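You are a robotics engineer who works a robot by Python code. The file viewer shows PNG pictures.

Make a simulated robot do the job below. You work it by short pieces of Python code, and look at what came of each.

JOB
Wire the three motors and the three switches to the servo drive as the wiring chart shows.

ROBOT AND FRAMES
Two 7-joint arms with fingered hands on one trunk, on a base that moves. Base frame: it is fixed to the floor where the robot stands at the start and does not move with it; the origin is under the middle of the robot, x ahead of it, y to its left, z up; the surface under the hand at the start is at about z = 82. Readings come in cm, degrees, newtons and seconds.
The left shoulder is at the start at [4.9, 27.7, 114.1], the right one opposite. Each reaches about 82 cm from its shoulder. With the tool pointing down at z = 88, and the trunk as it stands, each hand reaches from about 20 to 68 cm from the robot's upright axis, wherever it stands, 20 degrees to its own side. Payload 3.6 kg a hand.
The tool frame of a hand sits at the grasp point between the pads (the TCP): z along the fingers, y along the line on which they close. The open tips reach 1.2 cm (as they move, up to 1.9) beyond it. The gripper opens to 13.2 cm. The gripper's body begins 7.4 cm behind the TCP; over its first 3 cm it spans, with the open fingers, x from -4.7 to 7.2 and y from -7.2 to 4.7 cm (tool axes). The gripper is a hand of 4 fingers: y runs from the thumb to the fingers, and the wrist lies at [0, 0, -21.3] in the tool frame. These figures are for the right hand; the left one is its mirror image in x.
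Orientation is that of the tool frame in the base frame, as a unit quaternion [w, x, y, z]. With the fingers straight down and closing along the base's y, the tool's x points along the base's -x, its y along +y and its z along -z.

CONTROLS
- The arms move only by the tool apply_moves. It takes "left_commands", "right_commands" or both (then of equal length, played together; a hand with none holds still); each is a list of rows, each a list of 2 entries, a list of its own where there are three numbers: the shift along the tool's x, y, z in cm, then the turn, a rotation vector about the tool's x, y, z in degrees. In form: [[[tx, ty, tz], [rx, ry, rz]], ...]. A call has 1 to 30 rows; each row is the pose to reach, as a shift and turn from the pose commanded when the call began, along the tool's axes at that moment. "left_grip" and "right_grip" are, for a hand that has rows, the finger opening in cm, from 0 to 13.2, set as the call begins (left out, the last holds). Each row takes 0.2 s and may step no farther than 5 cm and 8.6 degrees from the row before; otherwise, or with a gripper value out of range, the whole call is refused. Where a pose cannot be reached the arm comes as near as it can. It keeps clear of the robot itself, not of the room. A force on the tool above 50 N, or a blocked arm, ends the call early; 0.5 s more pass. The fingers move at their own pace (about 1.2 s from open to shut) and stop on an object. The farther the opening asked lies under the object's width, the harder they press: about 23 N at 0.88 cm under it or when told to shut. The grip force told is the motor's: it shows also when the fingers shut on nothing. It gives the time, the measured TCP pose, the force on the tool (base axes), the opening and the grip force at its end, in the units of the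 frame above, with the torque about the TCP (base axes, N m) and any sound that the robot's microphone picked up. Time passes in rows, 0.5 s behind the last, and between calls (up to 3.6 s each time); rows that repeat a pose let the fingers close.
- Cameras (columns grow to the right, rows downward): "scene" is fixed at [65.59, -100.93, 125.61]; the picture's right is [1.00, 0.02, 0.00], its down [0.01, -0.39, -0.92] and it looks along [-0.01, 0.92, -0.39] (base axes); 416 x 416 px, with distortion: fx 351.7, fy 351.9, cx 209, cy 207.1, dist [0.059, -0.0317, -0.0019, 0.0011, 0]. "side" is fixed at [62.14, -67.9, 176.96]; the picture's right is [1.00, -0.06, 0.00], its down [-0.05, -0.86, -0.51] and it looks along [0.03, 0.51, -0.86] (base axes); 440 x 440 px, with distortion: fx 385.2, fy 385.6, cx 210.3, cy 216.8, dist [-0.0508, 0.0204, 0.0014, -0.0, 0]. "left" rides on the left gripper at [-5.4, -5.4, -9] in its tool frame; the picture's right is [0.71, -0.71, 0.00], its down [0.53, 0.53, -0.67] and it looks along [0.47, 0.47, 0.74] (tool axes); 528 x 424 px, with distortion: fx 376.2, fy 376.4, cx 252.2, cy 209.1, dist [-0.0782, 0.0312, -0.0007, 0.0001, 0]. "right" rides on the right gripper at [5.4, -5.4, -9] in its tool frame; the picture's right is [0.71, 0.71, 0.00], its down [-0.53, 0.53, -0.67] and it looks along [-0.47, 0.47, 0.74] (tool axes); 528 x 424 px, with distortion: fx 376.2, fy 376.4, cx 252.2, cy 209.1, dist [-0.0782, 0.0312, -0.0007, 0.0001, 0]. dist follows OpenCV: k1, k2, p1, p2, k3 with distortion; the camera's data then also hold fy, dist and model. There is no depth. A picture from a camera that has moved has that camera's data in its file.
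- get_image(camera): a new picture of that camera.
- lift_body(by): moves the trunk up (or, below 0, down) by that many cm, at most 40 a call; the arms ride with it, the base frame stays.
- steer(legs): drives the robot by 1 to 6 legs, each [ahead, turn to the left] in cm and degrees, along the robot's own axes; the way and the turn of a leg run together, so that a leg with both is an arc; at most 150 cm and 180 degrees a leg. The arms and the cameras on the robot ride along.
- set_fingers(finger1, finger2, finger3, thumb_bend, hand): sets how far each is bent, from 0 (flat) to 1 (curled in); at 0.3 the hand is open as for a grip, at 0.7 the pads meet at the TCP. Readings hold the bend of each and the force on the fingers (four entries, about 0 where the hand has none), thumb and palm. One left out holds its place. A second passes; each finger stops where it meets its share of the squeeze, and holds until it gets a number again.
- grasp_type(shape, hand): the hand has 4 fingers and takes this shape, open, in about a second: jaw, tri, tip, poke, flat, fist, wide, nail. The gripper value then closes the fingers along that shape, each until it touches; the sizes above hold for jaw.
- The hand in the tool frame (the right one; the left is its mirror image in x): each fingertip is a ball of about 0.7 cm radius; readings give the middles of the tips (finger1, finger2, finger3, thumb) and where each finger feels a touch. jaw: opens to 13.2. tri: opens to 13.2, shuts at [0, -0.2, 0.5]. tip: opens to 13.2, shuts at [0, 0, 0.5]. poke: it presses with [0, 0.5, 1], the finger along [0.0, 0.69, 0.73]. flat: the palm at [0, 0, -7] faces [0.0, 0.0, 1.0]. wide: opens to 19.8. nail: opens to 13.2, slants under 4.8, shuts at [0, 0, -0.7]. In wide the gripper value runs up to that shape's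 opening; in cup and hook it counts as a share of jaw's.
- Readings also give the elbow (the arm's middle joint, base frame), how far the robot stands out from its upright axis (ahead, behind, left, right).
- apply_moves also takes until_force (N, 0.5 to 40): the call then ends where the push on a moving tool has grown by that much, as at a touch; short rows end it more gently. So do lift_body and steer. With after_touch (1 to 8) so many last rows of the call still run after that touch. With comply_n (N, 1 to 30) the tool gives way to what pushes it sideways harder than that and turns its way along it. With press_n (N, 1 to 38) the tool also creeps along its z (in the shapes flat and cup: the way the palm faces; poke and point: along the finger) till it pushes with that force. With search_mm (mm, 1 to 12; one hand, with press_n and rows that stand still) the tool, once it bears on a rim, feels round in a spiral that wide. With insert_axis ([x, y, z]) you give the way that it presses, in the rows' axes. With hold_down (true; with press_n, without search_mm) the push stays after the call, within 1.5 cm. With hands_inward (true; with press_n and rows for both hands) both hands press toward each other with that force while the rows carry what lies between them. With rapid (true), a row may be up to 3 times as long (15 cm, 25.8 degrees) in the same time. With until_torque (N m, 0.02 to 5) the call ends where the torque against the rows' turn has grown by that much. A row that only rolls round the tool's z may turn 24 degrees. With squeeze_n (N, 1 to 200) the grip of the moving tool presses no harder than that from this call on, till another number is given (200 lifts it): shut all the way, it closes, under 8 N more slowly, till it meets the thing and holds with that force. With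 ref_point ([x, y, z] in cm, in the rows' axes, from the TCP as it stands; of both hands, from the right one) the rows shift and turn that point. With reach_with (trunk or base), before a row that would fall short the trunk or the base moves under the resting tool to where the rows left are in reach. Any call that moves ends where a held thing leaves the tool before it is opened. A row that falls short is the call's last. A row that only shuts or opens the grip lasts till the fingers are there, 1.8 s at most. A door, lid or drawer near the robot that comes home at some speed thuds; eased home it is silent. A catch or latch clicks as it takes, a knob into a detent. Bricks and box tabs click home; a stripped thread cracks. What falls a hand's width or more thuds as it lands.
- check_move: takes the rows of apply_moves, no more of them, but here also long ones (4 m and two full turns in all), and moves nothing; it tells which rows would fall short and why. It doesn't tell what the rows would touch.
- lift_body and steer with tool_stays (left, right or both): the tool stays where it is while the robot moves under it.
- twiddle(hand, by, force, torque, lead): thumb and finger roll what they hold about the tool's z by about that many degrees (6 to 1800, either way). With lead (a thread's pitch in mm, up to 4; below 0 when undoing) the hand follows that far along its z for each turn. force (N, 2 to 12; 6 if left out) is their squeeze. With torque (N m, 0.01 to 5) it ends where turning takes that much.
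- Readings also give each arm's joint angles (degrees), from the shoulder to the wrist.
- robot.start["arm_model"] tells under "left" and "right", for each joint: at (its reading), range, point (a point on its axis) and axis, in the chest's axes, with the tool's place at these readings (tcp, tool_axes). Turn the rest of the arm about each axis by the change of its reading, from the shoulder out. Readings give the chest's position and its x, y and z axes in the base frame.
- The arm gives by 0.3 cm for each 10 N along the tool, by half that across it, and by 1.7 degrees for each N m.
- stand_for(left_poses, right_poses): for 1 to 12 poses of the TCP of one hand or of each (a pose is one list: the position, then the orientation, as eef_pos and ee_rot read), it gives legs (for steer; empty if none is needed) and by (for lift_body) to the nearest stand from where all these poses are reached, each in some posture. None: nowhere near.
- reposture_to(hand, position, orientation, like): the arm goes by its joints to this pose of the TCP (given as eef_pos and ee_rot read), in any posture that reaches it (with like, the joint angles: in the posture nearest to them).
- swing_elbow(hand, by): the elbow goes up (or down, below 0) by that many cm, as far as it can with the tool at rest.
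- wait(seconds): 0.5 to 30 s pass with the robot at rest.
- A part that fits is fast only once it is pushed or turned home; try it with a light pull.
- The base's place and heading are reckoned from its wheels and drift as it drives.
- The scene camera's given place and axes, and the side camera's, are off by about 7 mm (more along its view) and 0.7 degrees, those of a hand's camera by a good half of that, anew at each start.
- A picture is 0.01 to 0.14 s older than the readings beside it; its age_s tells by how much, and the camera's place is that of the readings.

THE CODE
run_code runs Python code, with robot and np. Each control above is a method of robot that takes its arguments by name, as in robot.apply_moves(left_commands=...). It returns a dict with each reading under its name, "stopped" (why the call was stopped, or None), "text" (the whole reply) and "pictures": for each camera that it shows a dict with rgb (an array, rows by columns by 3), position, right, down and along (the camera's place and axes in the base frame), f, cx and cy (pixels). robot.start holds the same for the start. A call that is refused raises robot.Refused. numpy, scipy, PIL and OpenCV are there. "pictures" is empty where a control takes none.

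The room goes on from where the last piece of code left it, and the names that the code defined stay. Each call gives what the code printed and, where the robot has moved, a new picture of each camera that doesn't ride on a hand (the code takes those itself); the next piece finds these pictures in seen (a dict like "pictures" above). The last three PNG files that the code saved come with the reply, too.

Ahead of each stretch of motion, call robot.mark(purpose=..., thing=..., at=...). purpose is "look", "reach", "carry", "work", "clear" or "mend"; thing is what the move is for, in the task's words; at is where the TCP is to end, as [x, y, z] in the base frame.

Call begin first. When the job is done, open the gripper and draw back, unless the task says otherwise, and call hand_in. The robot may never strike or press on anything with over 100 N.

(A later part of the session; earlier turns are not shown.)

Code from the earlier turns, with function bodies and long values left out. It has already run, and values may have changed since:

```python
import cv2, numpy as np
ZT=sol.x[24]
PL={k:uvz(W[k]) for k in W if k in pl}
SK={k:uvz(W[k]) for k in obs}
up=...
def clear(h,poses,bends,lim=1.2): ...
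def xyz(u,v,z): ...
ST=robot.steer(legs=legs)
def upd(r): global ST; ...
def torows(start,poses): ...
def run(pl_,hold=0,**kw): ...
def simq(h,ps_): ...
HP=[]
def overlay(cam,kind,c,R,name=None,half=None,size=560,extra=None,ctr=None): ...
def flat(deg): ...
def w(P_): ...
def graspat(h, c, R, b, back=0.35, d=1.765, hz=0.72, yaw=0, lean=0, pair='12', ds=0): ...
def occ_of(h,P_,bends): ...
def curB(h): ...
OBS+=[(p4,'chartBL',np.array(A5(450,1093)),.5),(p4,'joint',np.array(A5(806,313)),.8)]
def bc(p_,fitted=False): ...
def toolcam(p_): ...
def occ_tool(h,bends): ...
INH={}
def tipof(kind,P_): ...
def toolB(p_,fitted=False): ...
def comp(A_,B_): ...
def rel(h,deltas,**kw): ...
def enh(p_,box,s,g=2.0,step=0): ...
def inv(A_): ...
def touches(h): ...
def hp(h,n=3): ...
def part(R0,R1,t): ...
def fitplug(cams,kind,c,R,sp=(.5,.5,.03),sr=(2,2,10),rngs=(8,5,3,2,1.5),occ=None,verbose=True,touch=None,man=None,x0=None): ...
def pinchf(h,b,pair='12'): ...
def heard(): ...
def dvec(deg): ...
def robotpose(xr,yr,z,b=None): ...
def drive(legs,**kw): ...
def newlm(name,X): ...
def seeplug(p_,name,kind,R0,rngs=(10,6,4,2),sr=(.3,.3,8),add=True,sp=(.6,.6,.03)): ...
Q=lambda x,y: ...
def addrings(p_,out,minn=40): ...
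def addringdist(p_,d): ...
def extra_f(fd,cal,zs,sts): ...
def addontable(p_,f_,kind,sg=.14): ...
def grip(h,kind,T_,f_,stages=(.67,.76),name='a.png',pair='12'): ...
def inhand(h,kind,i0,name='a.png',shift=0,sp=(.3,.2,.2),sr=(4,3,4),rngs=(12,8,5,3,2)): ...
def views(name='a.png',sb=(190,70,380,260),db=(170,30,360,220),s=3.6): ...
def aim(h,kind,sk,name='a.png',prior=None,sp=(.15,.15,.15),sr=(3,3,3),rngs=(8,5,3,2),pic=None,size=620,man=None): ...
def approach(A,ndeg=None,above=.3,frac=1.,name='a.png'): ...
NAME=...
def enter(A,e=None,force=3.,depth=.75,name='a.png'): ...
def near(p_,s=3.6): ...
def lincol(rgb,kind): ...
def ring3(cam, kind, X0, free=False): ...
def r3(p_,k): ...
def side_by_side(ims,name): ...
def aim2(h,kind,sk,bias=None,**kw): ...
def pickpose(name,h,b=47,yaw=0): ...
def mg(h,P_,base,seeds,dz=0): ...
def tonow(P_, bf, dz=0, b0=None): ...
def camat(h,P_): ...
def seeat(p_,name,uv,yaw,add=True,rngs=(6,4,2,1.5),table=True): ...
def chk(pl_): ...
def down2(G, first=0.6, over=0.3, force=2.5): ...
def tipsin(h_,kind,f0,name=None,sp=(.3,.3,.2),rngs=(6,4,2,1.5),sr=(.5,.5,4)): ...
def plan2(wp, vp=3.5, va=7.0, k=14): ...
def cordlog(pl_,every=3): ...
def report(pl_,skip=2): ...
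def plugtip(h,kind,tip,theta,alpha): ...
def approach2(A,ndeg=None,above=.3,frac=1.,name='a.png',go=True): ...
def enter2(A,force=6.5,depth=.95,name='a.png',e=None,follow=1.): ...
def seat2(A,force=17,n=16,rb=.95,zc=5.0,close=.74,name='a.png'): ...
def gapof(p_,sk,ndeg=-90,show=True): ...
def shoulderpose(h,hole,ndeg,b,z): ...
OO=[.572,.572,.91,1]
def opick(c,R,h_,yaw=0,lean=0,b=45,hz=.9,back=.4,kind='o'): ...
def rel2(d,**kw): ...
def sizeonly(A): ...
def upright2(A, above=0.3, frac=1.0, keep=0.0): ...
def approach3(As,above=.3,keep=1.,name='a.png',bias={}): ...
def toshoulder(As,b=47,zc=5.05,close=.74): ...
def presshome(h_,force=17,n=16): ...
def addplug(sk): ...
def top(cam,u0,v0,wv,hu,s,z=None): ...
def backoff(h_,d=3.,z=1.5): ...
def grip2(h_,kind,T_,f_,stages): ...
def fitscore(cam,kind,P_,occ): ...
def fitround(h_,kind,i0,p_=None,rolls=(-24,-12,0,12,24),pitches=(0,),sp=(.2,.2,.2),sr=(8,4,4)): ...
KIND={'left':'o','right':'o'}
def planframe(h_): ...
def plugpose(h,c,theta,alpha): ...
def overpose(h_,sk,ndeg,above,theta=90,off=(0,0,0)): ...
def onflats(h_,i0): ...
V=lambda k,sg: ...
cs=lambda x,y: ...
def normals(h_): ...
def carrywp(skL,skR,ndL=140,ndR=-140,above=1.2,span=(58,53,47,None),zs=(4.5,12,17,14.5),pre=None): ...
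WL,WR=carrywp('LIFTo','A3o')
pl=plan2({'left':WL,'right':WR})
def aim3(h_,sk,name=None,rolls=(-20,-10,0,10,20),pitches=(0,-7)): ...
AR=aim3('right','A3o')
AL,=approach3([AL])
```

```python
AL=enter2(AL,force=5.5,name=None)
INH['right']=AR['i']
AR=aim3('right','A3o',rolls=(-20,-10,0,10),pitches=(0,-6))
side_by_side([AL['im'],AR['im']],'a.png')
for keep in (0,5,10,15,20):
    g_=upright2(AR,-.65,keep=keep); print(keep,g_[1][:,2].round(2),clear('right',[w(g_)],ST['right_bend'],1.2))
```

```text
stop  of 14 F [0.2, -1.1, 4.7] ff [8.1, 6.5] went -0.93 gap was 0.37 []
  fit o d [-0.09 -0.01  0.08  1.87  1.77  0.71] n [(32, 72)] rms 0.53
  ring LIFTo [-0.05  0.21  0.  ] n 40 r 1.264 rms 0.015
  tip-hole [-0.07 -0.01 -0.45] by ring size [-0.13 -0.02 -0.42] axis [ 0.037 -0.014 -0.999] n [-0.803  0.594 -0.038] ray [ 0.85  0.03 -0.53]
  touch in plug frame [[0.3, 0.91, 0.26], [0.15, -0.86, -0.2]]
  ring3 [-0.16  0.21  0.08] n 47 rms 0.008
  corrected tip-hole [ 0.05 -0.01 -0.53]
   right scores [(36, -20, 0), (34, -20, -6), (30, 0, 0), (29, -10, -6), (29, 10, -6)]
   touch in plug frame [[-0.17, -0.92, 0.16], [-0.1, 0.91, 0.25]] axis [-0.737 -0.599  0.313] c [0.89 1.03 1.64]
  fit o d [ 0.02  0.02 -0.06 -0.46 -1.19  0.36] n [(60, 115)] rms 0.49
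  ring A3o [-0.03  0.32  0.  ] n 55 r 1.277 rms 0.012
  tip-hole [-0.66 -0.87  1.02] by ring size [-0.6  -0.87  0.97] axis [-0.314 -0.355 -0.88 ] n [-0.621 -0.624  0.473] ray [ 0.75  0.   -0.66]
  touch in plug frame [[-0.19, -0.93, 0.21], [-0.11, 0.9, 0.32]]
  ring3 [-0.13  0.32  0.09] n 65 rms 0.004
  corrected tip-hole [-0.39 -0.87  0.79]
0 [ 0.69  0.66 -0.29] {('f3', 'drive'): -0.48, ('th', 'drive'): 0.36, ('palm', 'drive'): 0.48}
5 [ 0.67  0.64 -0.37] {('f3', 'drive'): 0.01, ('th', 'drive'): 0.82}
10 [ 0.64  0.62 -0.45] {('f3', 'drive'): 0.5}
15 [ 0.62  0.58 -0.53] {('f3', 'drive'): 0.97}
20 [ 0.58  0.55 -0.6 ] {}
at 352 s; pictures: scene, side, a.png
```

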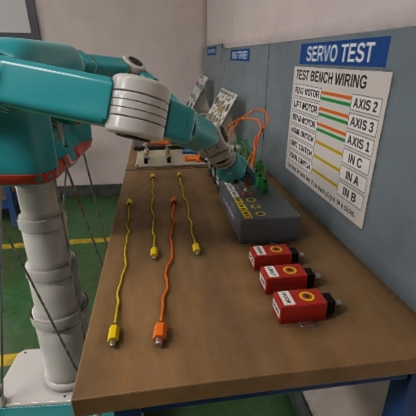

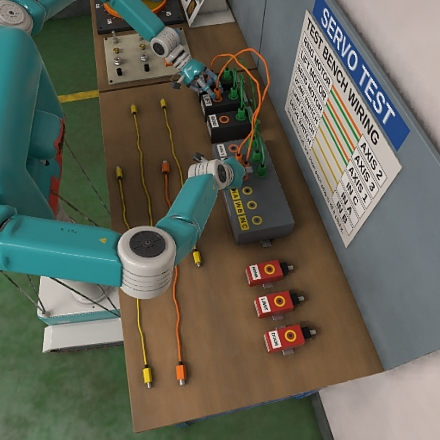

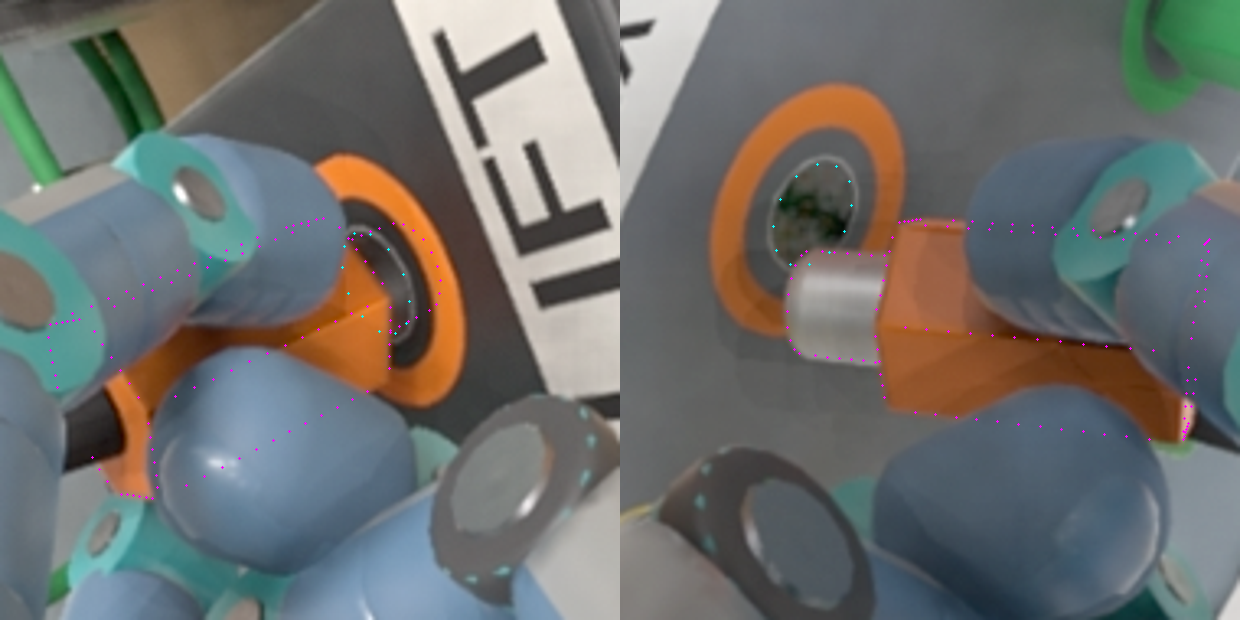

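```python
prs=[p for p in HP[-14:] if p['hand']=='right']
for p_ in prs:
    t_=toolcam(p_); i_=fitplug([t_],'o',*AR['i'],sp=(.3,.3,.3),sr=(6,6,6),rngs=(6,4,2.5,1.5),occ=occ_tool('right',ST['right_bend']),verbose=False)
    print(toolB(p_)[0].round(1),i_[0].round(2),i_[1][:,0].round(3),i_[1][:,2].round(2),round(fitscore(t_,'o',i_,occ_tool('right',ST['right_bend']))))
print(touches('right'),ST['right_fingertips'][:2],ST['right_finger forces'][:2])
side_by_side([enh(p,(230,90,410,260),2.3,g=1.7) for p in prs[-3:]],'a.png')
```

```text
[ 71.7 -16.2  92.4] [0.87 1.07 1.83] [-0.746 -0.611  0.264] [-0.22 -0.15 -0.96] 39
[ 71.7 -16.2  92.4] [0.8  1.12 1.86] [-0.74  -0.617  0.267] [-0.23 -0.14 -0.96] 41
[[1.55, 0.39, 1.42], [0.33, 1.76, 1.39], None, None] [[1.68, -0.04, 0.8], [-0.06, 1.87, 0.92]] [9.4, 9.1]
at 352 s; pictures: a.png
```

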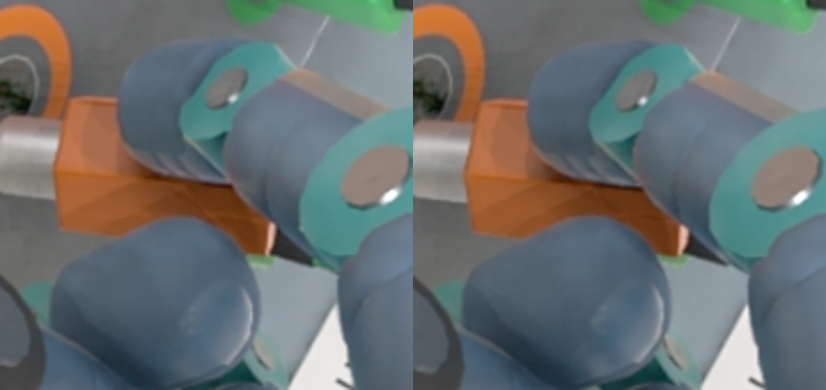

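```python
AR=aim2('right','o','A3o',pic=AR['p'],prior=AR['i'],sp=(.2,.2,.2),sr=(4,4,4),rngs=(3,2,1.5),name=None)
def approach4(A,above,keep):
    h_=A['h']; INH[h_]=A['i']; goal=upright2(A,above,keep=keep); T_=A['T']; tp=tipof(A['kind'],A['i']); t0=T_[0]+T_[1]@tp; t1=goal[0]+goal[1]@tp
    print(clear(h_,[w(goal),w(up(goal,-1))],ST[h_+'_bend'],1.),goal[1][:,2].round(2)); ps_=[]
    for t in (.1,.28,.5,.72,.9,1,1,1): R=part(T_[1],goal[1],t); ps_.append((t0+(t1-t0)*t-R@tp,R))
    robot.mark(purpose='work',thing='plug into '+NAME[A['sk']],at=list(map(float,xyz(*(goal[0]-[0,0,1.5])))))
    upd(robot.apply_moves(**{h_+'_commands':torows(T_,ps_)})); print(ST['stopped'],ST[h_+'_contact_force']); normals(h_)
approach4(AR,.45,12)
AR=aim3('right','A3o',rolls=(-5,5),pitches=(0,-6),name='a.png'); sizeonly(AR)
```

```text
fit o d [ 0.02  0.01 -0.04 -0.31 -0.68  0.82] n [(56, 115)] rms 0.48
  ring A3o [-0.03  0.32  0.  ] n 55 r 1.277 rms 0.012
  tip-hole [-0.62 -0.9   1.  ] by ring size [-0.56 -0.9   0.95] axis [-0.311 -0.373 -0.874] n [-0.614 -0.624  0.484] ray [ 0.75  0.   -0.66]
  touch in plug frame [[-0.22, -0.94, 0.26], [-0.11, 0.88, 0.37]]
  ring3 [-0.13  0.32  0.09] n 65 rms 0.004
  corrected tip-hole [-0.35 -0.9   0.77]
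{('f3', 'drive'): 0.73} [ 0.63  0.61 -0.47]
None [0.1, -0.3, 0.6]
   right normals [[0.59, 0.22, -0.08], [0.05, 0.56, -0.01]] width 1.86 ff [9.7, 9.3] F [0.01, 0.31, 0.01]
   right scores [(42, -5, 0), (42, 5, -6), (41, 5, 0), (35, -5, -6)]
   touch in plug frame [[-0.19, -0.98, 0.27], [-0.06, 0.87, 0.42]] axis [-0.766 -0.593  0.248] c [0.89 1.03 1.7 ]
  fit o d [ 0.   -0.01  0.01  0.44 -0.58 -0.27] n [(56, 109)] rms 0.37
  ring A3o [0.32 0.2  0.  ] n 58 r 1.305 rms 0.012
  tip-hole [-0.8  -0.28  0.77] by ring size [-0.48 -0.25  0.58] axis [-0.163 -0.184 -0.969] n [-0.684 -0.687  0.245] ray [ 0.86  0.07 -0.5 ]
  touch in plug frame [[-0.19, -0.97, 0.27], [-0.06, 0.88, 0.41]]
  ring3 [-0.09  0.17  0.24] n 72 rms 0.012
  corrected tip-hole [-0.2  -0.23  0.42]
  fit o d [ 0.01  0.02 -0.02 -0.01 -0.1  -0.09] n [(55, 109)] rms 0.34
right size-only tip-hole [-0.37 -0.25  0.52] along ray 0.03 axis [-0.166 -0.184 -0.969]
at 354 s; pictures: scene, side, a.png
```

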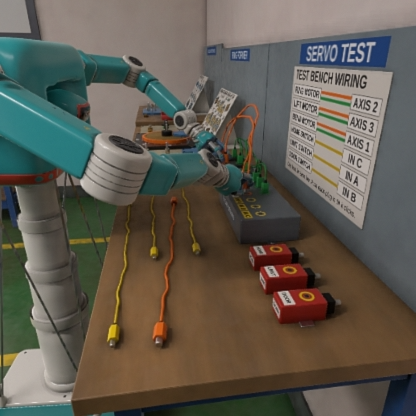

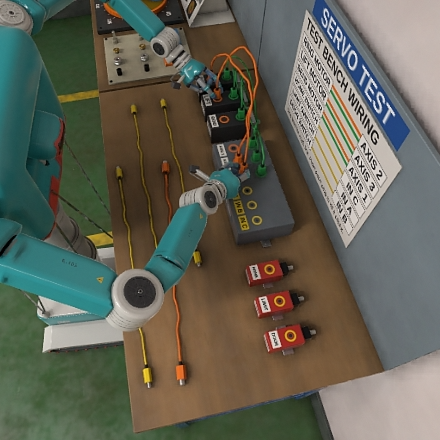

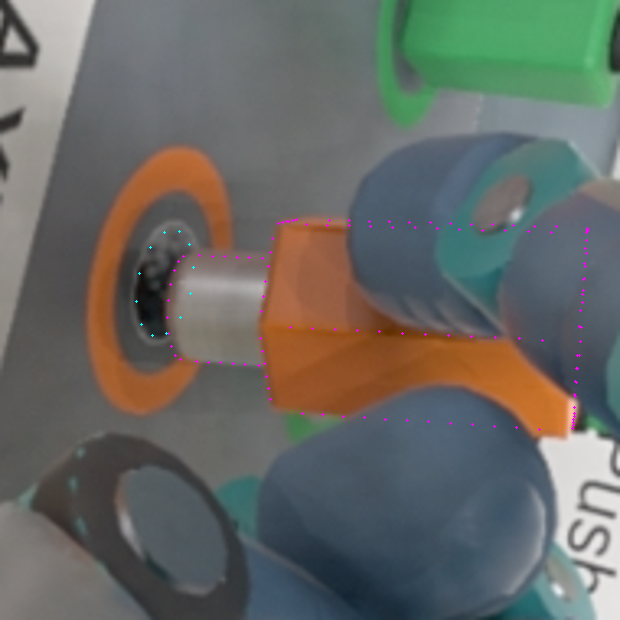

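```python
def enter2(A,force=6.5,depth=.95,name='a.png',e=None,follow=1.):
    h,kind,sk=A['h'],A['kind'],A['sk']; e=A['e'] if e is None else np.array(e); n=int(np.ceil((e[2]+depth)/.1)); z0=A['T'][0][2]
    ax=A['pw'][1][:,0]; sh=follow*2.6*np.array([ax[0],ax[1],0])       # the pinch moves over the hole as the plug rights itself
    pre=[np.array([-e[0],-e[1],0])] if np.hypot(*e[:2])>.12 else []
    rel(h,pre+[np.array([-e[0],-e[1],-.1*i])+sh*np.clip((.1*i-e[2]-.2)/.6,0,1) for i in range(1,n+1)],until_force=force)
    print('  stop',(ST['stopped'] or '')[:70],'of',n+len(pre),'F',ST[h+'_contact_force'],'ff',ST[h+'_finger forces'][:2],'went',round(curB(h)[0][2]-z0,2),'gap was',round(e[2],2),heard())
    if kind=='g': return aim2(h,kind,sk,prior=A['i'],sp=(.15,.12,.12),sr=(3,4,3),rngs=(8,5,3,2),name=name)
    INH[h]=A['i']; tl=np.degrees(np.arcsin(np.hypot(*ax[:2])))
    return aim3(h,sk,name=name,rolls=(0,),pitches=(0,tl/2,tl,-tl/2) if tl>4 else (0,))
AR=enter2(AR,force=5.5)
```

```text
stop  of 15 F [0.0, 0.8, 4.5] ff [7.1, 7.6] went -1.23 gap was 0.42 []
   right scores [(34, 0, np.float64(14.224207530963291)), (33, 0, np.float64(7.1121037654816455)), (27, 0, 0), (10, 0, np.float64(-7.1121037654816455))]
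   touch in plug frame [[-0.09, -0.91, 0.29], [-0.02, 0.89, 0.29]] axis [-0.721 -0.53   0.446] c [1.   1.18 1.64]
  fit o d [-0.   -0.   -0.   -0.1  -0.21  0.02] n [(46, 98)] rms 0.33
  ring A3o [0.3  0.22 0.  ] n 52 r 1.291 rms 0.013
  tip-hole [-0.42 -0.02 -0.33] by ring size [-0.21 -0.   -0.42] axis [ 0.017 -0.047 -0.999] n [-0.717 -0.696  0.021] ray [ 0.9   0.08 -0.43]
  touch in plug frame [[-0.08, -0.91, 0.29], [-0.01, 0.89, 0.29]]
  ring3 [-0.04  0.19  0.15] n 61 rms 0.008
  corrected tip-hole [ 0.12  0.02 -0.57]
at 357 s; pictures: scene, side, a.png
```

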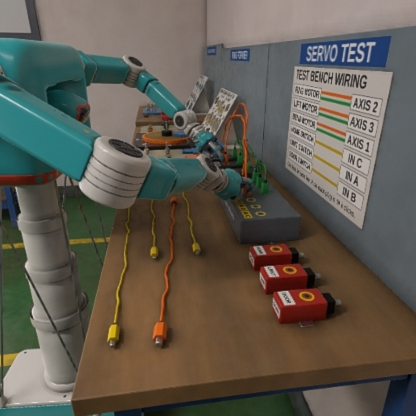

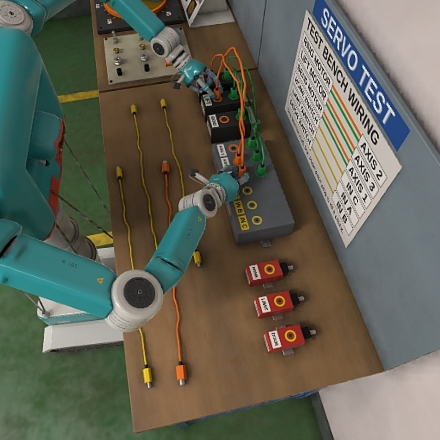

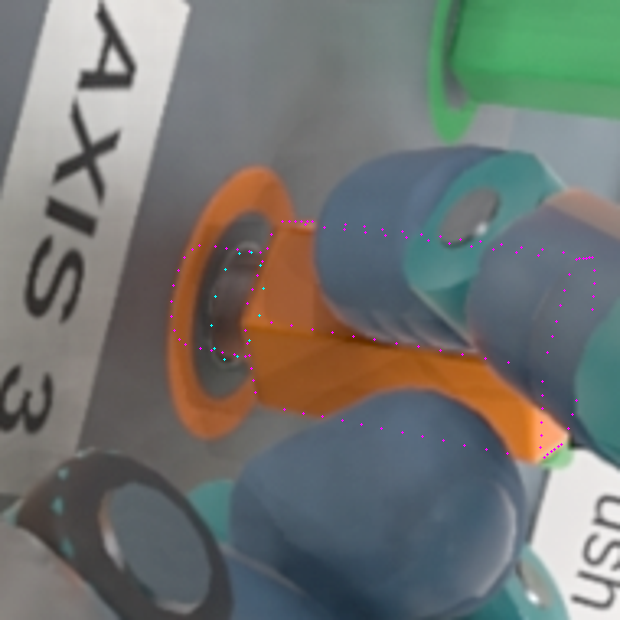

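```python
AL=aim2('left','o','LIFTo',prior=AL['i'],sp=(.06,.06,.06),sr=(2,1.5,1.5),rngs=(3,2,1.5),name=None)
pa=toshoulder([AL,AR],b=50); side_by_side([near(pa['left'],3),near(pa['right'],3)],'a.png')
```

```text
fit o d [-0.01  0.02  0.01  0.59  0.31 -0.31] n [(30, 71)] rms 0.49
  ring LIFTo [-0.06  0.21  0.  ] n 38 r 1.261 rms 0.013
  tip-hole [-0.09 -0.   -0.49] by ring size [-0.17 -0.01 -0.43] axis [ 0.044 -0.012 -0.999] n [-0.797  0.602 -0.042] ray [ 0.85  0.03 -0.53]
  touch in plug frame [[0.28, 0.94, 0.24], [0.11, -0.86, -0.23]]
  ring3 [-0.18  0.21  0.08] n 46 rms 0.009
  corrected tip-hole [ 0.04 -0.   -0.57]
   left ndeg 140 shift [ 0.58 -0.    2.85] turn 2.5
   right ndeg -139 shift [1.04 0.5  2.42] turn 13.4
   left closed [[-1.08, -0.05, 0.64], [0.05, 1.31, 0.64]] [5.5, 4.5, 0.0, 0.0] [0.04, -0.42, 0.57] []
   right closed [[1.34, 0.01, 0.69], [-0.01, 1.25, 0.64]] [4.1, 3.0, 0.1, 0.1] [-0.04, 0.33, 0.17] []
at 364 s; pictures: scene, side, a.png
```

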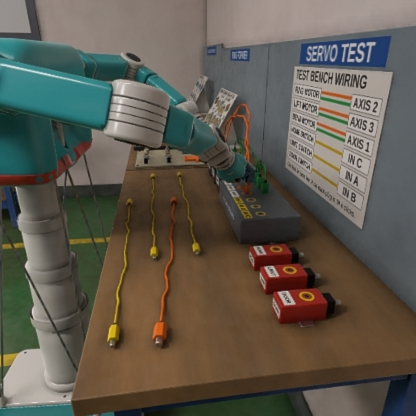

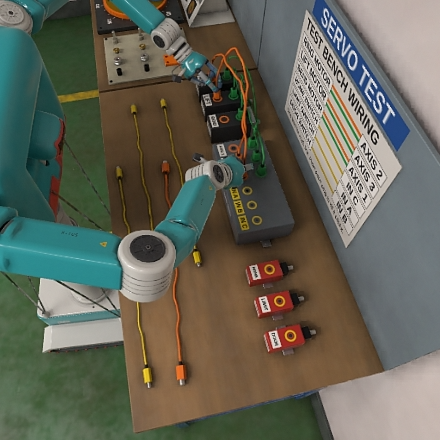

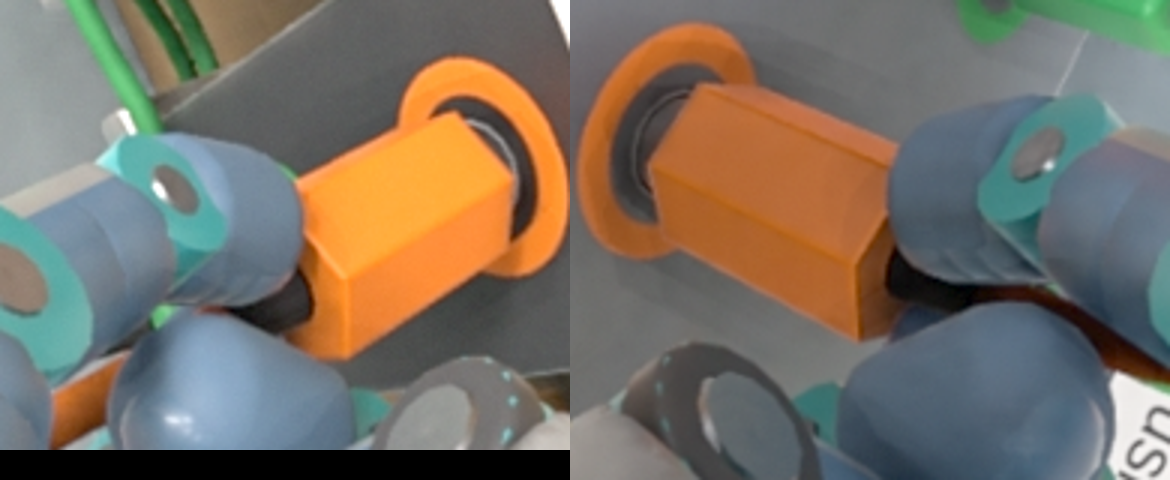

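```python
pbL=presshome('left',n=18); pbR=presshome('right',n=18)
side_by_side([near(pbL,3),near(pbR,3)],'a.png'); addplug('LIFTo'); addplug('A3o')
views('b.png',sb=(170,70,330,230),db=(170,40,330,240),s=3.4)
```

```text
left stop stopped in row 15 (l F [1.4, -1.0, 6.3] ff [9.0, 4.8, 0.0, 0.0] tips [[-1.25, -0.07, 0.55], [0.05, 1.31, 0.64]] went -0.92 ['heard: snap']
   right stop stopped in row 14 (r F [-0.5, -1.1, 5.7] ff [8.1, 6.0, 0.0, 0.0] tips [[1.37, -0.02, 0.68], [-0.01, 1.25, 0.64]] went -0.82 ['heard: snap']
at 371 s; pictures: scene, side, a.png, b.png
```

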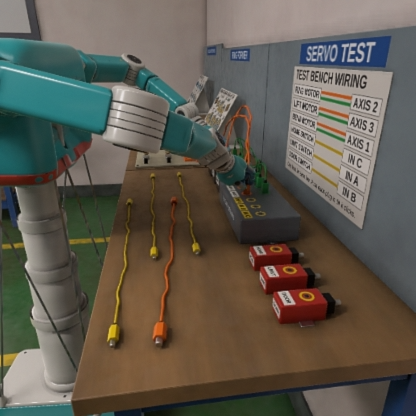

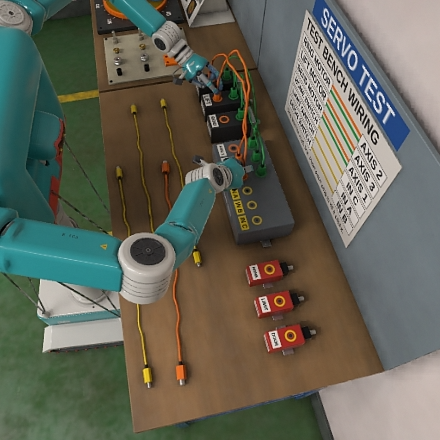

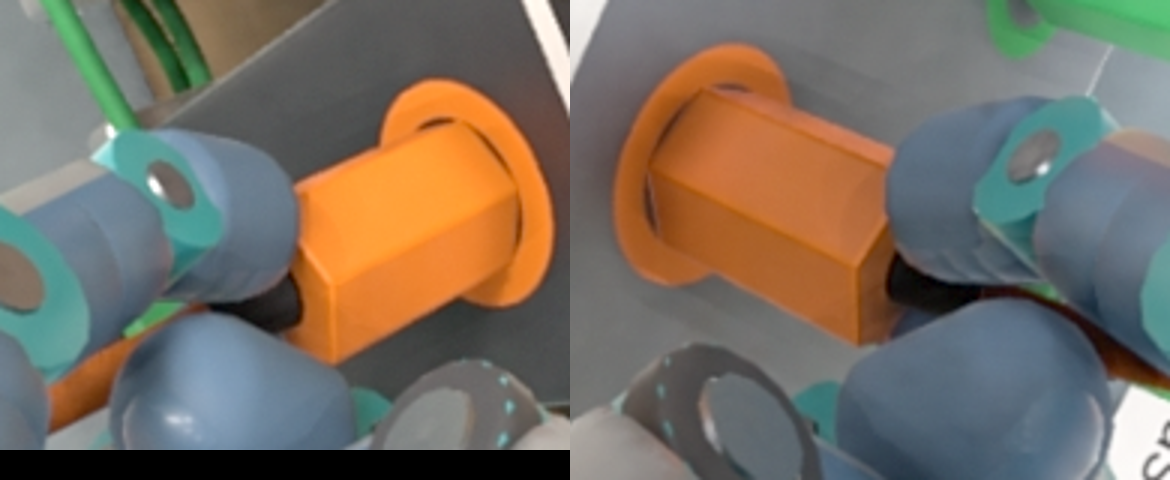

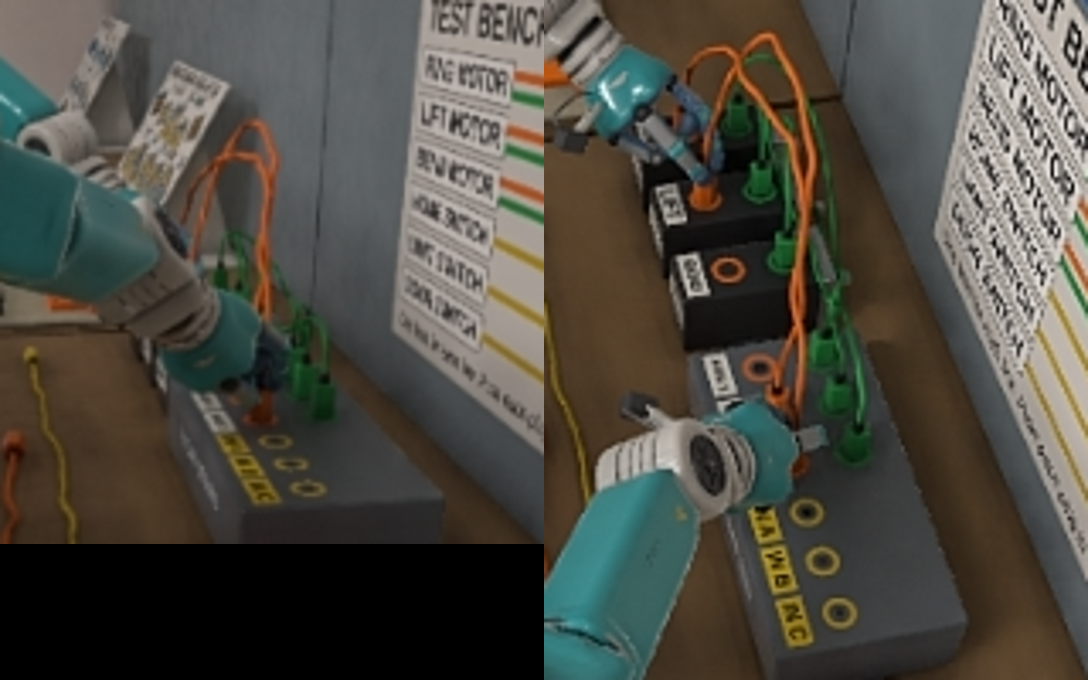

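```python
def opick(c,R,h_,yaw=0,lean=0,b=45,hz=.9,back=.4,kind='o'): 
    s=1 if h_=='right' else -1
    return graspat(h_,c,R,b,back=back,yaw=s*yaw,lean=s*lean,hz=hz,d={'o':1.85,'y':1.68}[kind])
def towp(h_,G_,zmid=98.,hover=1.9):
    b0_=backoff(h_); p1=b0_[0]; zt=b0_[1][:,2]*[1,1,0]; zt/=np.linalg.norm(zt); p2=p1-7*zt; p2[2]=zmid; p4=G_[0]+[0,0,5.5]; p3=p4+(p2-p4)*.25; p3[2]=95.5
    return [b0_,(p2,part(b0_[1],G_[1],.18)),(p3,part(b0_[1],G_[1],.82)),(p4,G_[1]),up(G_,hover)]
GR=opick(PL['O1R'],flat(-95),'right',0,8,hz=.98); GL=opick(PL['O1L'],flat(84),'left',0,8,hz=.98)
WL=towp('left',GL); WR=towp('right',GR)
pl=plan2({'left':WL,'right':WR},vp=4.2,va=8)
for h_ in pl: simq(h_,pl[h_]); print(clear(h_,pl[h_][2:],OO,1.5))
ok=chk(pl)
```

```text
left rows 18 end q [  93.    4. -113.   83.   92.  -95.   54.] err 0.01 margin 17 elbow min z 120 end [ 50.   5. 120.]
{}
right rows 18 end q [  71.   70. -108.  115.   48.  -90.   33.] err 0.00 margin 22 elbow min z 116 end [ 33. -65. 121.]
{}
every row is in reach
at 371 s; pictures: scene, side
```

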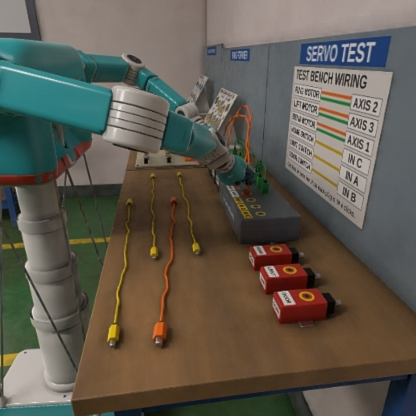

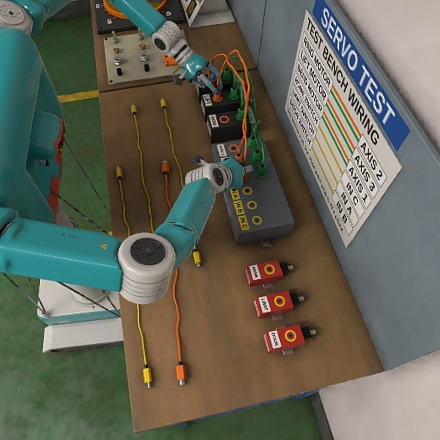

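```python
robot.mark(purpose='clear',thing='orange plugs in LIFT motor and AXIS 3',at=list(map(float,xyz(*WR[0][0]))))
pinchf('left',.58); pinchf('right',.582)
robot.mark(purpose='reach',thing='both plugs of the last orange lead',at=list(map(float,xyz(*GR[0]))))
pl=plan2({'left':WL,'right':WR},vp=4.2,va=8); run(pl,hold=1); print(ST['stopped'],ST['left_fingertips'][:2],ST['right_fingertips'][:2])
pR=hp('right'); pL=hp('left')
fR=seeplug(pR,'O1R','o',flat(-95),rngs=(8,5,3,2)); fL=seeplug(pL,'O1L','o',flat(84),rngs=(8,5,3,2)); print(PL['O1R'],PL['O1L'])
side_by_side([overlay(bc(pL),'o',*fL,size=560),overlay(bc(pR),'o',*fR,size=560)],'a.png')
```

```text
None [[-2.75, -0.05, 0.48], [-0.05, 2.81, 0.55]] [[2.73, -0.01, 0.58], [-0.04, 2.64, 0.47]]
  fit o d [-0.26 -0.14 -0.    0.    0.   -0.48] n [(30, 62)] rms 0.45
   O1R [ 46.56 -61.82  82.99] yaw -95.5
  fit o d [ 0.33 -0.13  0.01 -0.   -0.02  1.03] n [(61, 68)] rms 0.43
   O1L [52.69 -2.85 83.  ] yaw 85.0
[ 46.67322931 -62.09218144  82.93712555] [52.52903674 -3.15830124 82.93749003]
at 377 s; pictures: scene, side, a.png
```

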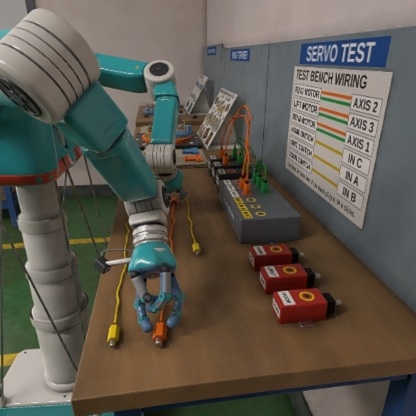

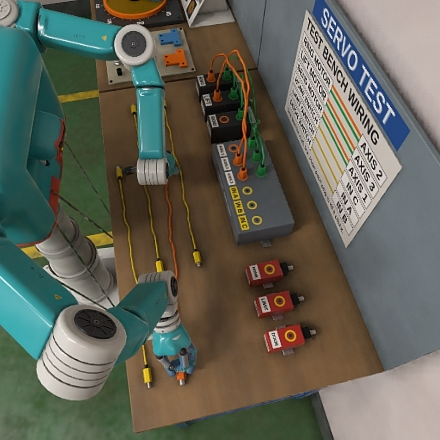

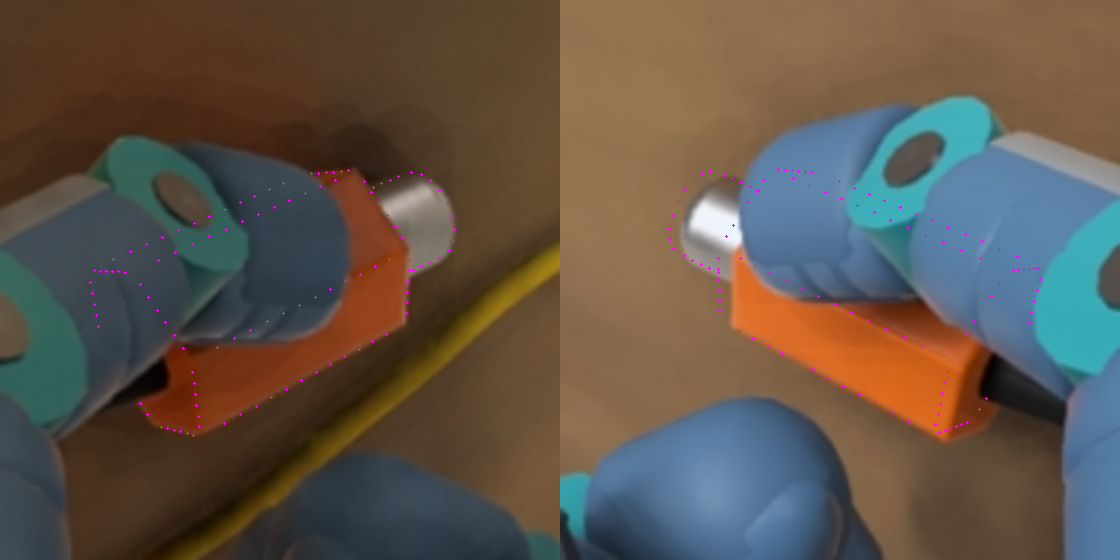

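```python
def seebest(p_,kind,f0,dxs=(-.4,-.2,0,.2,.4),dys=(-.2,0,.2),sp=(.5,.5,.03),sr=(.3,.3,6)):
    cam=bc(p_); h_=p_['hand']; occ=occ_of(h_,toolB(p_),ST[h_+'_bend']); out=[]
    for dx in dxs:
        for dy in dys:
            f_=fitplug([cam],kind,f0[0]+f0[1]@[dx,dy,0],f0[1],sp=sp,sr=sr,rngs=(5,3,2,1.5),occ=occ,verbose=False); out.append((fitscore(cam,kind,f_,occ),f_))
    out.sort(key=lambda x:-x[0]); f_=out[0][1]; print('  ',h_,[round(o[0]) for o in out[:6]],f_[0].round(2),'yaw %.1f'%np.degrees(np.arctan2(f_[1][1,0],f_[1][0,0]))); return f_
OBS.pop(-2)
fR=seebest(pR,'o',fR); fL=seebest(pL,'o',fL,dxs=(-.2,0,.2),dys=(0,))
side_by_side([overlay(bc(pL),'o',*fL,size=450),overlay(bc(pR),'o',*fR,size=450)],'a.png')
```

```text
right [38, 37, 37, 37, 37, 37] [ 46.59 -61.65  82.99] yaw -94.6
   left [41, 41, 40] [52.68 -2.85 83.01] yaw 85.3
at 377 s; pictures: a.png
```

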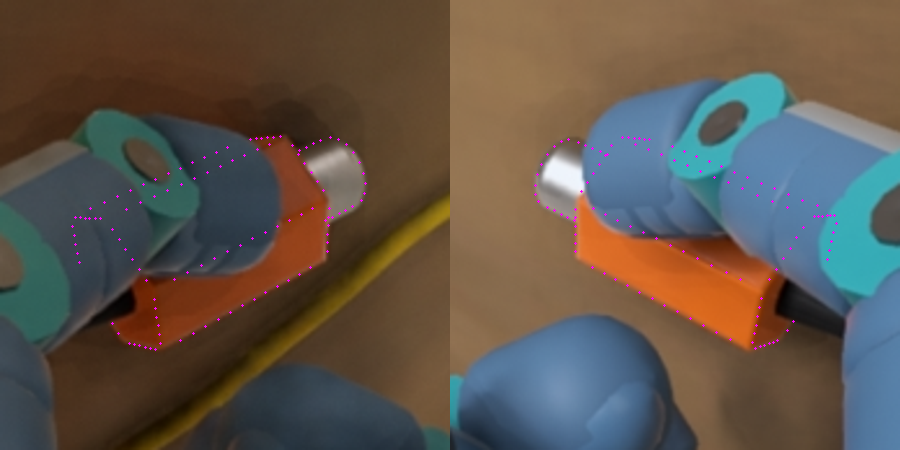

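```python
GR=opick(*fR,'right',0,8,back=.5,hz=.95); GL=opick(*fL,'left',0,8,back=.5,hz=.9)
down2({'right':GR,'left':GL},over=0.1,first=.5,force=2.5)
TR,fR2,i1=tipsin('right','o',fR,sr=(4,.5,4)); TL,fL2,i2=tipsin('left','o',fL,sr=(4,.5,4)); side_by_side([i2,i1],'a.png'); normals('right'); normals('left')
```

```text
stopped in row 9 (left hand): the force on the tool changed by as much as was asked; the commanded pose now lies on the row's line, as far along as the tool got
right left to go [-0.09 -0.19 -0.04] ff [0.2, 0.0, 0.0, 0.1] F [0.6, 0.1, 0.1]
left left to go [ 0.13 -0.11 -0.05] ff [3.4, 0.0, 0.0, 0.1] F [0.8, 1.4, 3.3]
  fit o d [ 0.01  0.18 -0.03 -0.22  0.02 -0.87] n [(73, 87)] rms 0.40
right tips in plug frame [[-0.66, -1.99, -0.11], [-0.82, 1.74, 0.46]] plug [ 46.76 -61.68  82.95]
  fit o d [-0.07  0.24 -0.03  0.58 -0.07 -1.07] n [(55, 86)] rms 0.35
left tips in plug frame [[-0.48, 1.86, -0.23], [-0.46, -2.05, 0.23]] plug [52.43 -2.9  82.98]
   right normals [[-0.02, 0.29, -0.75]] width None ff [0.2, 0.0] F None
   left normals [[-0.02, -0.17, -0.76]] width None ff [3.4, 0.0] F None
at 380 s; pictures: scene, side, a.png
```

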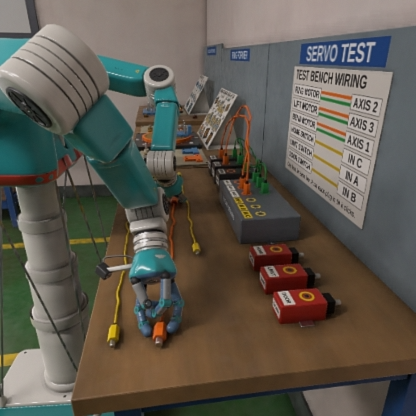

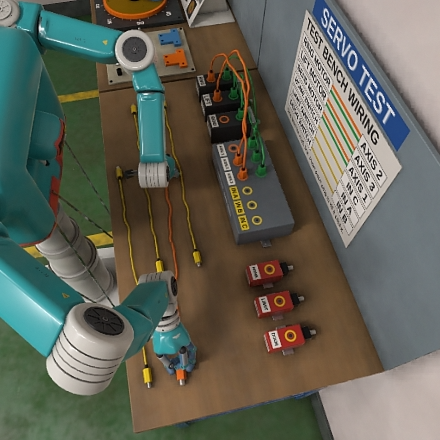

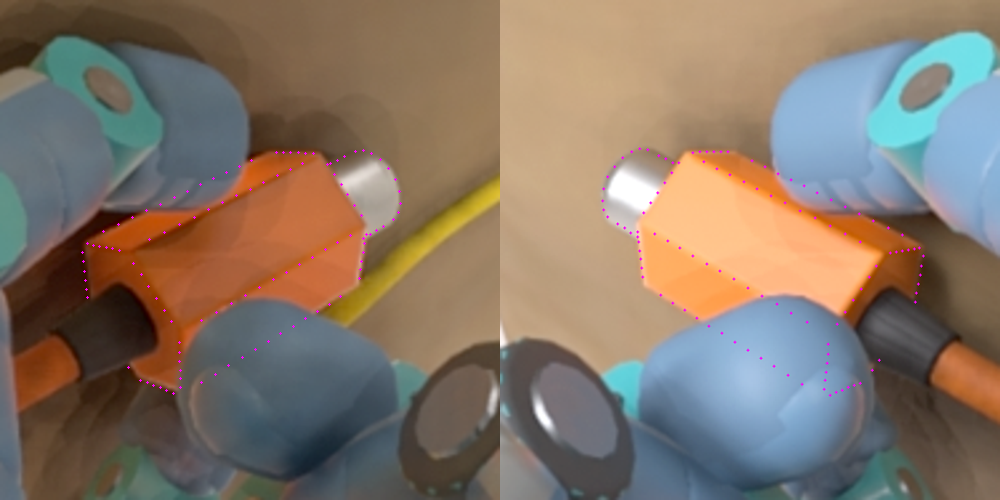

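```python
rel('left',[[0,0,.1]]); print(ST['left_finger forces'][:2])
def grip3(h_,stages):
    for b in stages:
        pinchf(h_,b); tp=np.array(ST[h_+'_fingertips'])[:2]; print(' ',h_,b,tp.tolist()); normals(h_)
        if abs(np.abs(tp[0,:2]).max()-np.abs(tp[1,:2]).max())>.85: print('  lopsided'); break
grip3('right',(.66,.79)); grip3('left',(.66,.79))
INH['right'],i1,_=fitround('right','o',comp(inv(TR),fR2),sp=(.3,.3,.25),sr=(8,3,4)); INH['left'],i2,_=fitround('left','o',comp(inv(TL),fL2),sp=(.3,.3,.25),sr=(8,3,4)); side_by_side([i2,i1],'a.png')
```

```text
[2.8, 0.0]
  right 0.66 [[2.12, 0.0, 0.93], [0.03, 2.14, 0.77]]
   right normals [[0.4, 0.09, 0.14], [-0.49, -0.11, -0.21]] width 2.09 ff [5.4, 5.7] F [-0.19, 0.53, 0.75]
  right 0.79 [[1.96, 0.03, 0.85], [-0.05, 2.11, 0.89]]
   right normals [[0.31, -0.07, 0.08], [-0.42, 0.12, -0.07]] width 2.14 ff [8.2, 9.0] F [0.02, 1.16, 1.09]
  left 0.66 [[-2.65, -0.03, 0.81], [0.0, 1.45, 0.55]]
   left normals [[0.37, 0.01, -0.17], [-0.37, 0.06, -0.37]] width 2.3 ff [8.6, 5.6] F [0.04, -0.11, 1.01]
  lopsided
   right scores [(41, -12, 0), (38, 0, 0), (29, -24, 0), (22, 12, 0), (21, 24, 0)]
   touch in plug frame [[-0.5, -1.03, 0.1], [-0.55, 0.99, 0.3]] axis [-0.528 -0.469  0.708] c [0.81 0.83 1.33]
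   left scores [(39, -12, 0), (37, -24, 0), (33, 24, 0), (33, 12, 0), (28, 0, 0)]
   touch in plug frame [[0.14, 1.17, -0.34], [0.32, -1.09, -0.03]] axis [ 0.427 -0.564  0.707] c [-1.47  0.84  0.6 ]
at 384 s; pictures: scene, side, a.png
```

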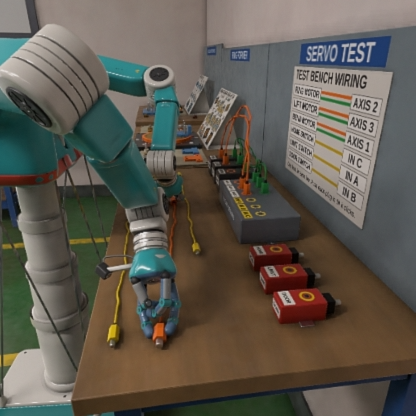

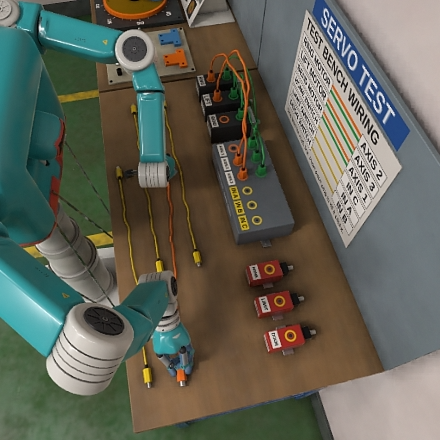

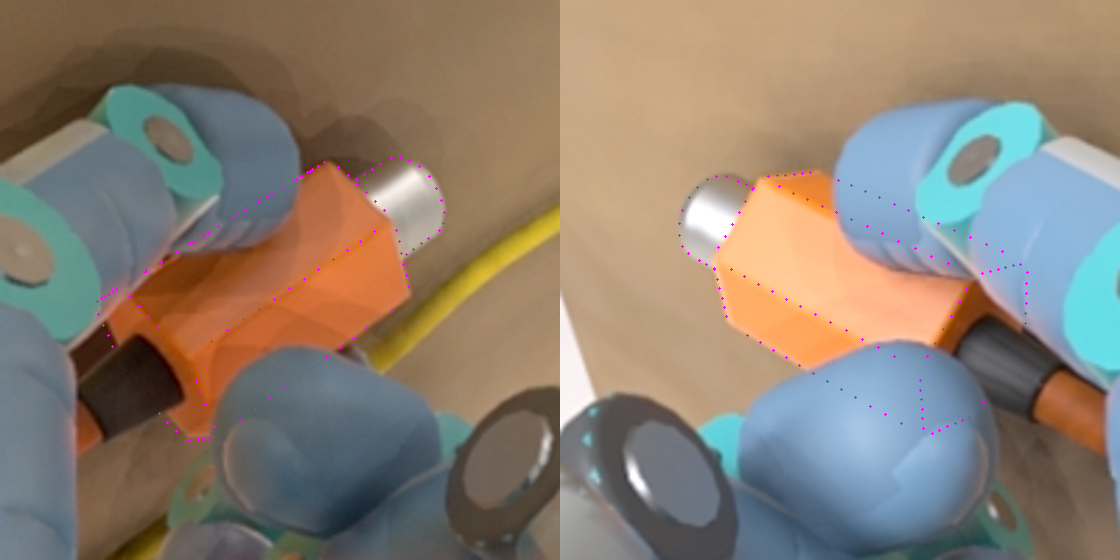

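```python
robot.mark(purpose='carry',thing='last orange lead to AXIS 1 and BEND motor',at=list(map(float,xyz(*(SK['A1o']+[0,0,3.5])))))
rel2({'left':[[0,0,.15],[0,0,.33]],'right':[[0,0,.15],[0,0,.3]]}); print(ST['left_fingertips'][:2]); normals('left')
grip3('left',(.79,)); normals('right')
INH['left'],i2,_=fitround('left','o',(INH['left'][0]+[.25,.3,.15],INH['left'][1]),sp=(.3,.3,.25),sr=(8,3,4)); i2.save('a.png')
```

```text
[[-2.72, 0.06, 0.79], [-0.02, 1.3, 0.61]]
   left normals [[0.48, 0.13, 0.05], [-0.37, 0.19, -0.54]] width 2.0 ff [3.4, 3.5] F None
  left 0.79 [[-2.72, 0.01, 0.93], [-0.04, 0.94, 0.37]]
   left normals [[0.5, 0.12, 0.06], [-0.16, 0.41, -0.56]] width 2.06 ff [5.3, 5.4] F [-0.17, -0.95, -0.08]
  lopsided
   right normals [[0.36, 0.03, 0.09], [-0.45, 0.02, -0.04]] width 2.07 ff [8.0, 7.8] F [-0.17, 0.6, -0.32]
   left scores [(44, -24, 0), (21, 24, 0), (20, 12, 0), (20, -12, 0), (19, 0, 0)]
   touch in plug frame [[0.27, 0.98, 0.32], [0.67, -1.01, -0.06]] axis [ 0.38  -0.621  0.685] c [-1.49  0.94  0.8 ]
at 388 s; pictures: scene, side, a.png
```

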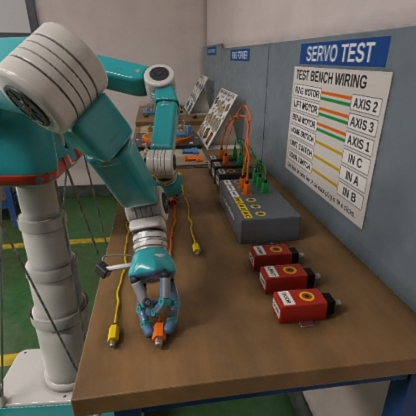

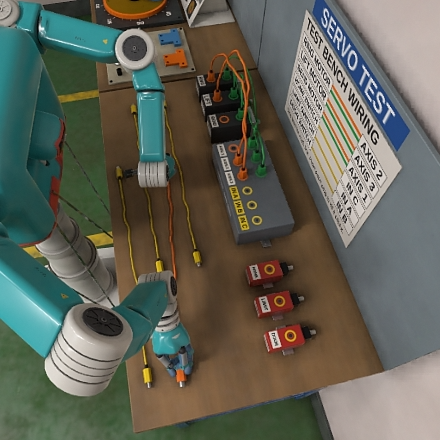

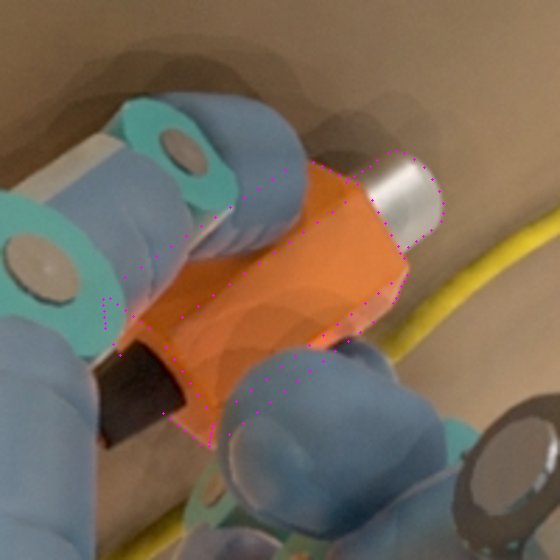

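```python
robot.mark(purpose='mend',thing='pinch on the left plug of the last orange lead',at=list(map(float,xyz(*(curB('left')[0]-[0,0,.1])))))
f0=comp(curB('left'),INH['left']); print(f0[0],f0[1].round(2))
pinchf('left',.583); print(ST['left_fingertips'][:2]); normals('left')
p_=hp('left'); TL=toolB(p_)
fL2=seebest(p_,'o',(np.r_[f0[0][:2],ZT+.944],flat(np.degrees(np.arctan2(f0[1][1,0],f0[1][0,0])))),dys=(-.4,-.2,0,.2,.4),dxs=(-.2,0,.2),sr=(8,.5,6))
TL,fL2,i2=tipsin('left','o',fL2,sr=(4,.5,4),name='a.png')
```

```text
[52.27559477 -3.06991395 83.18094339] [[-0.08 -0.76 -0.64]
 [ 1.   -0.07 -0.05]
 [-0.01 -0.64  0.77]]
[[-2.65, 0.01, 0.53], [-0.08, 2.63, 0.43]]
   left normals [] width None ff [0.0, 0.0] F [0.22, -0.04, -0.28]
   left [44, 43, 29, 16, 16, 15] [52.51 -3.4  82.99] yaw 87.0
  fit o d [ 0.02 -0.04 -0.03  0.14  0.02 -0.11] n [(63, 75)] rms 0.34
left tips in plug frame [[0.07, 1.78, 0.09], [-0.16, -1.84, 0.67]] plug [52.55 -3.38 82.96]
at 392 s; pictures: scene, side, a.png
```

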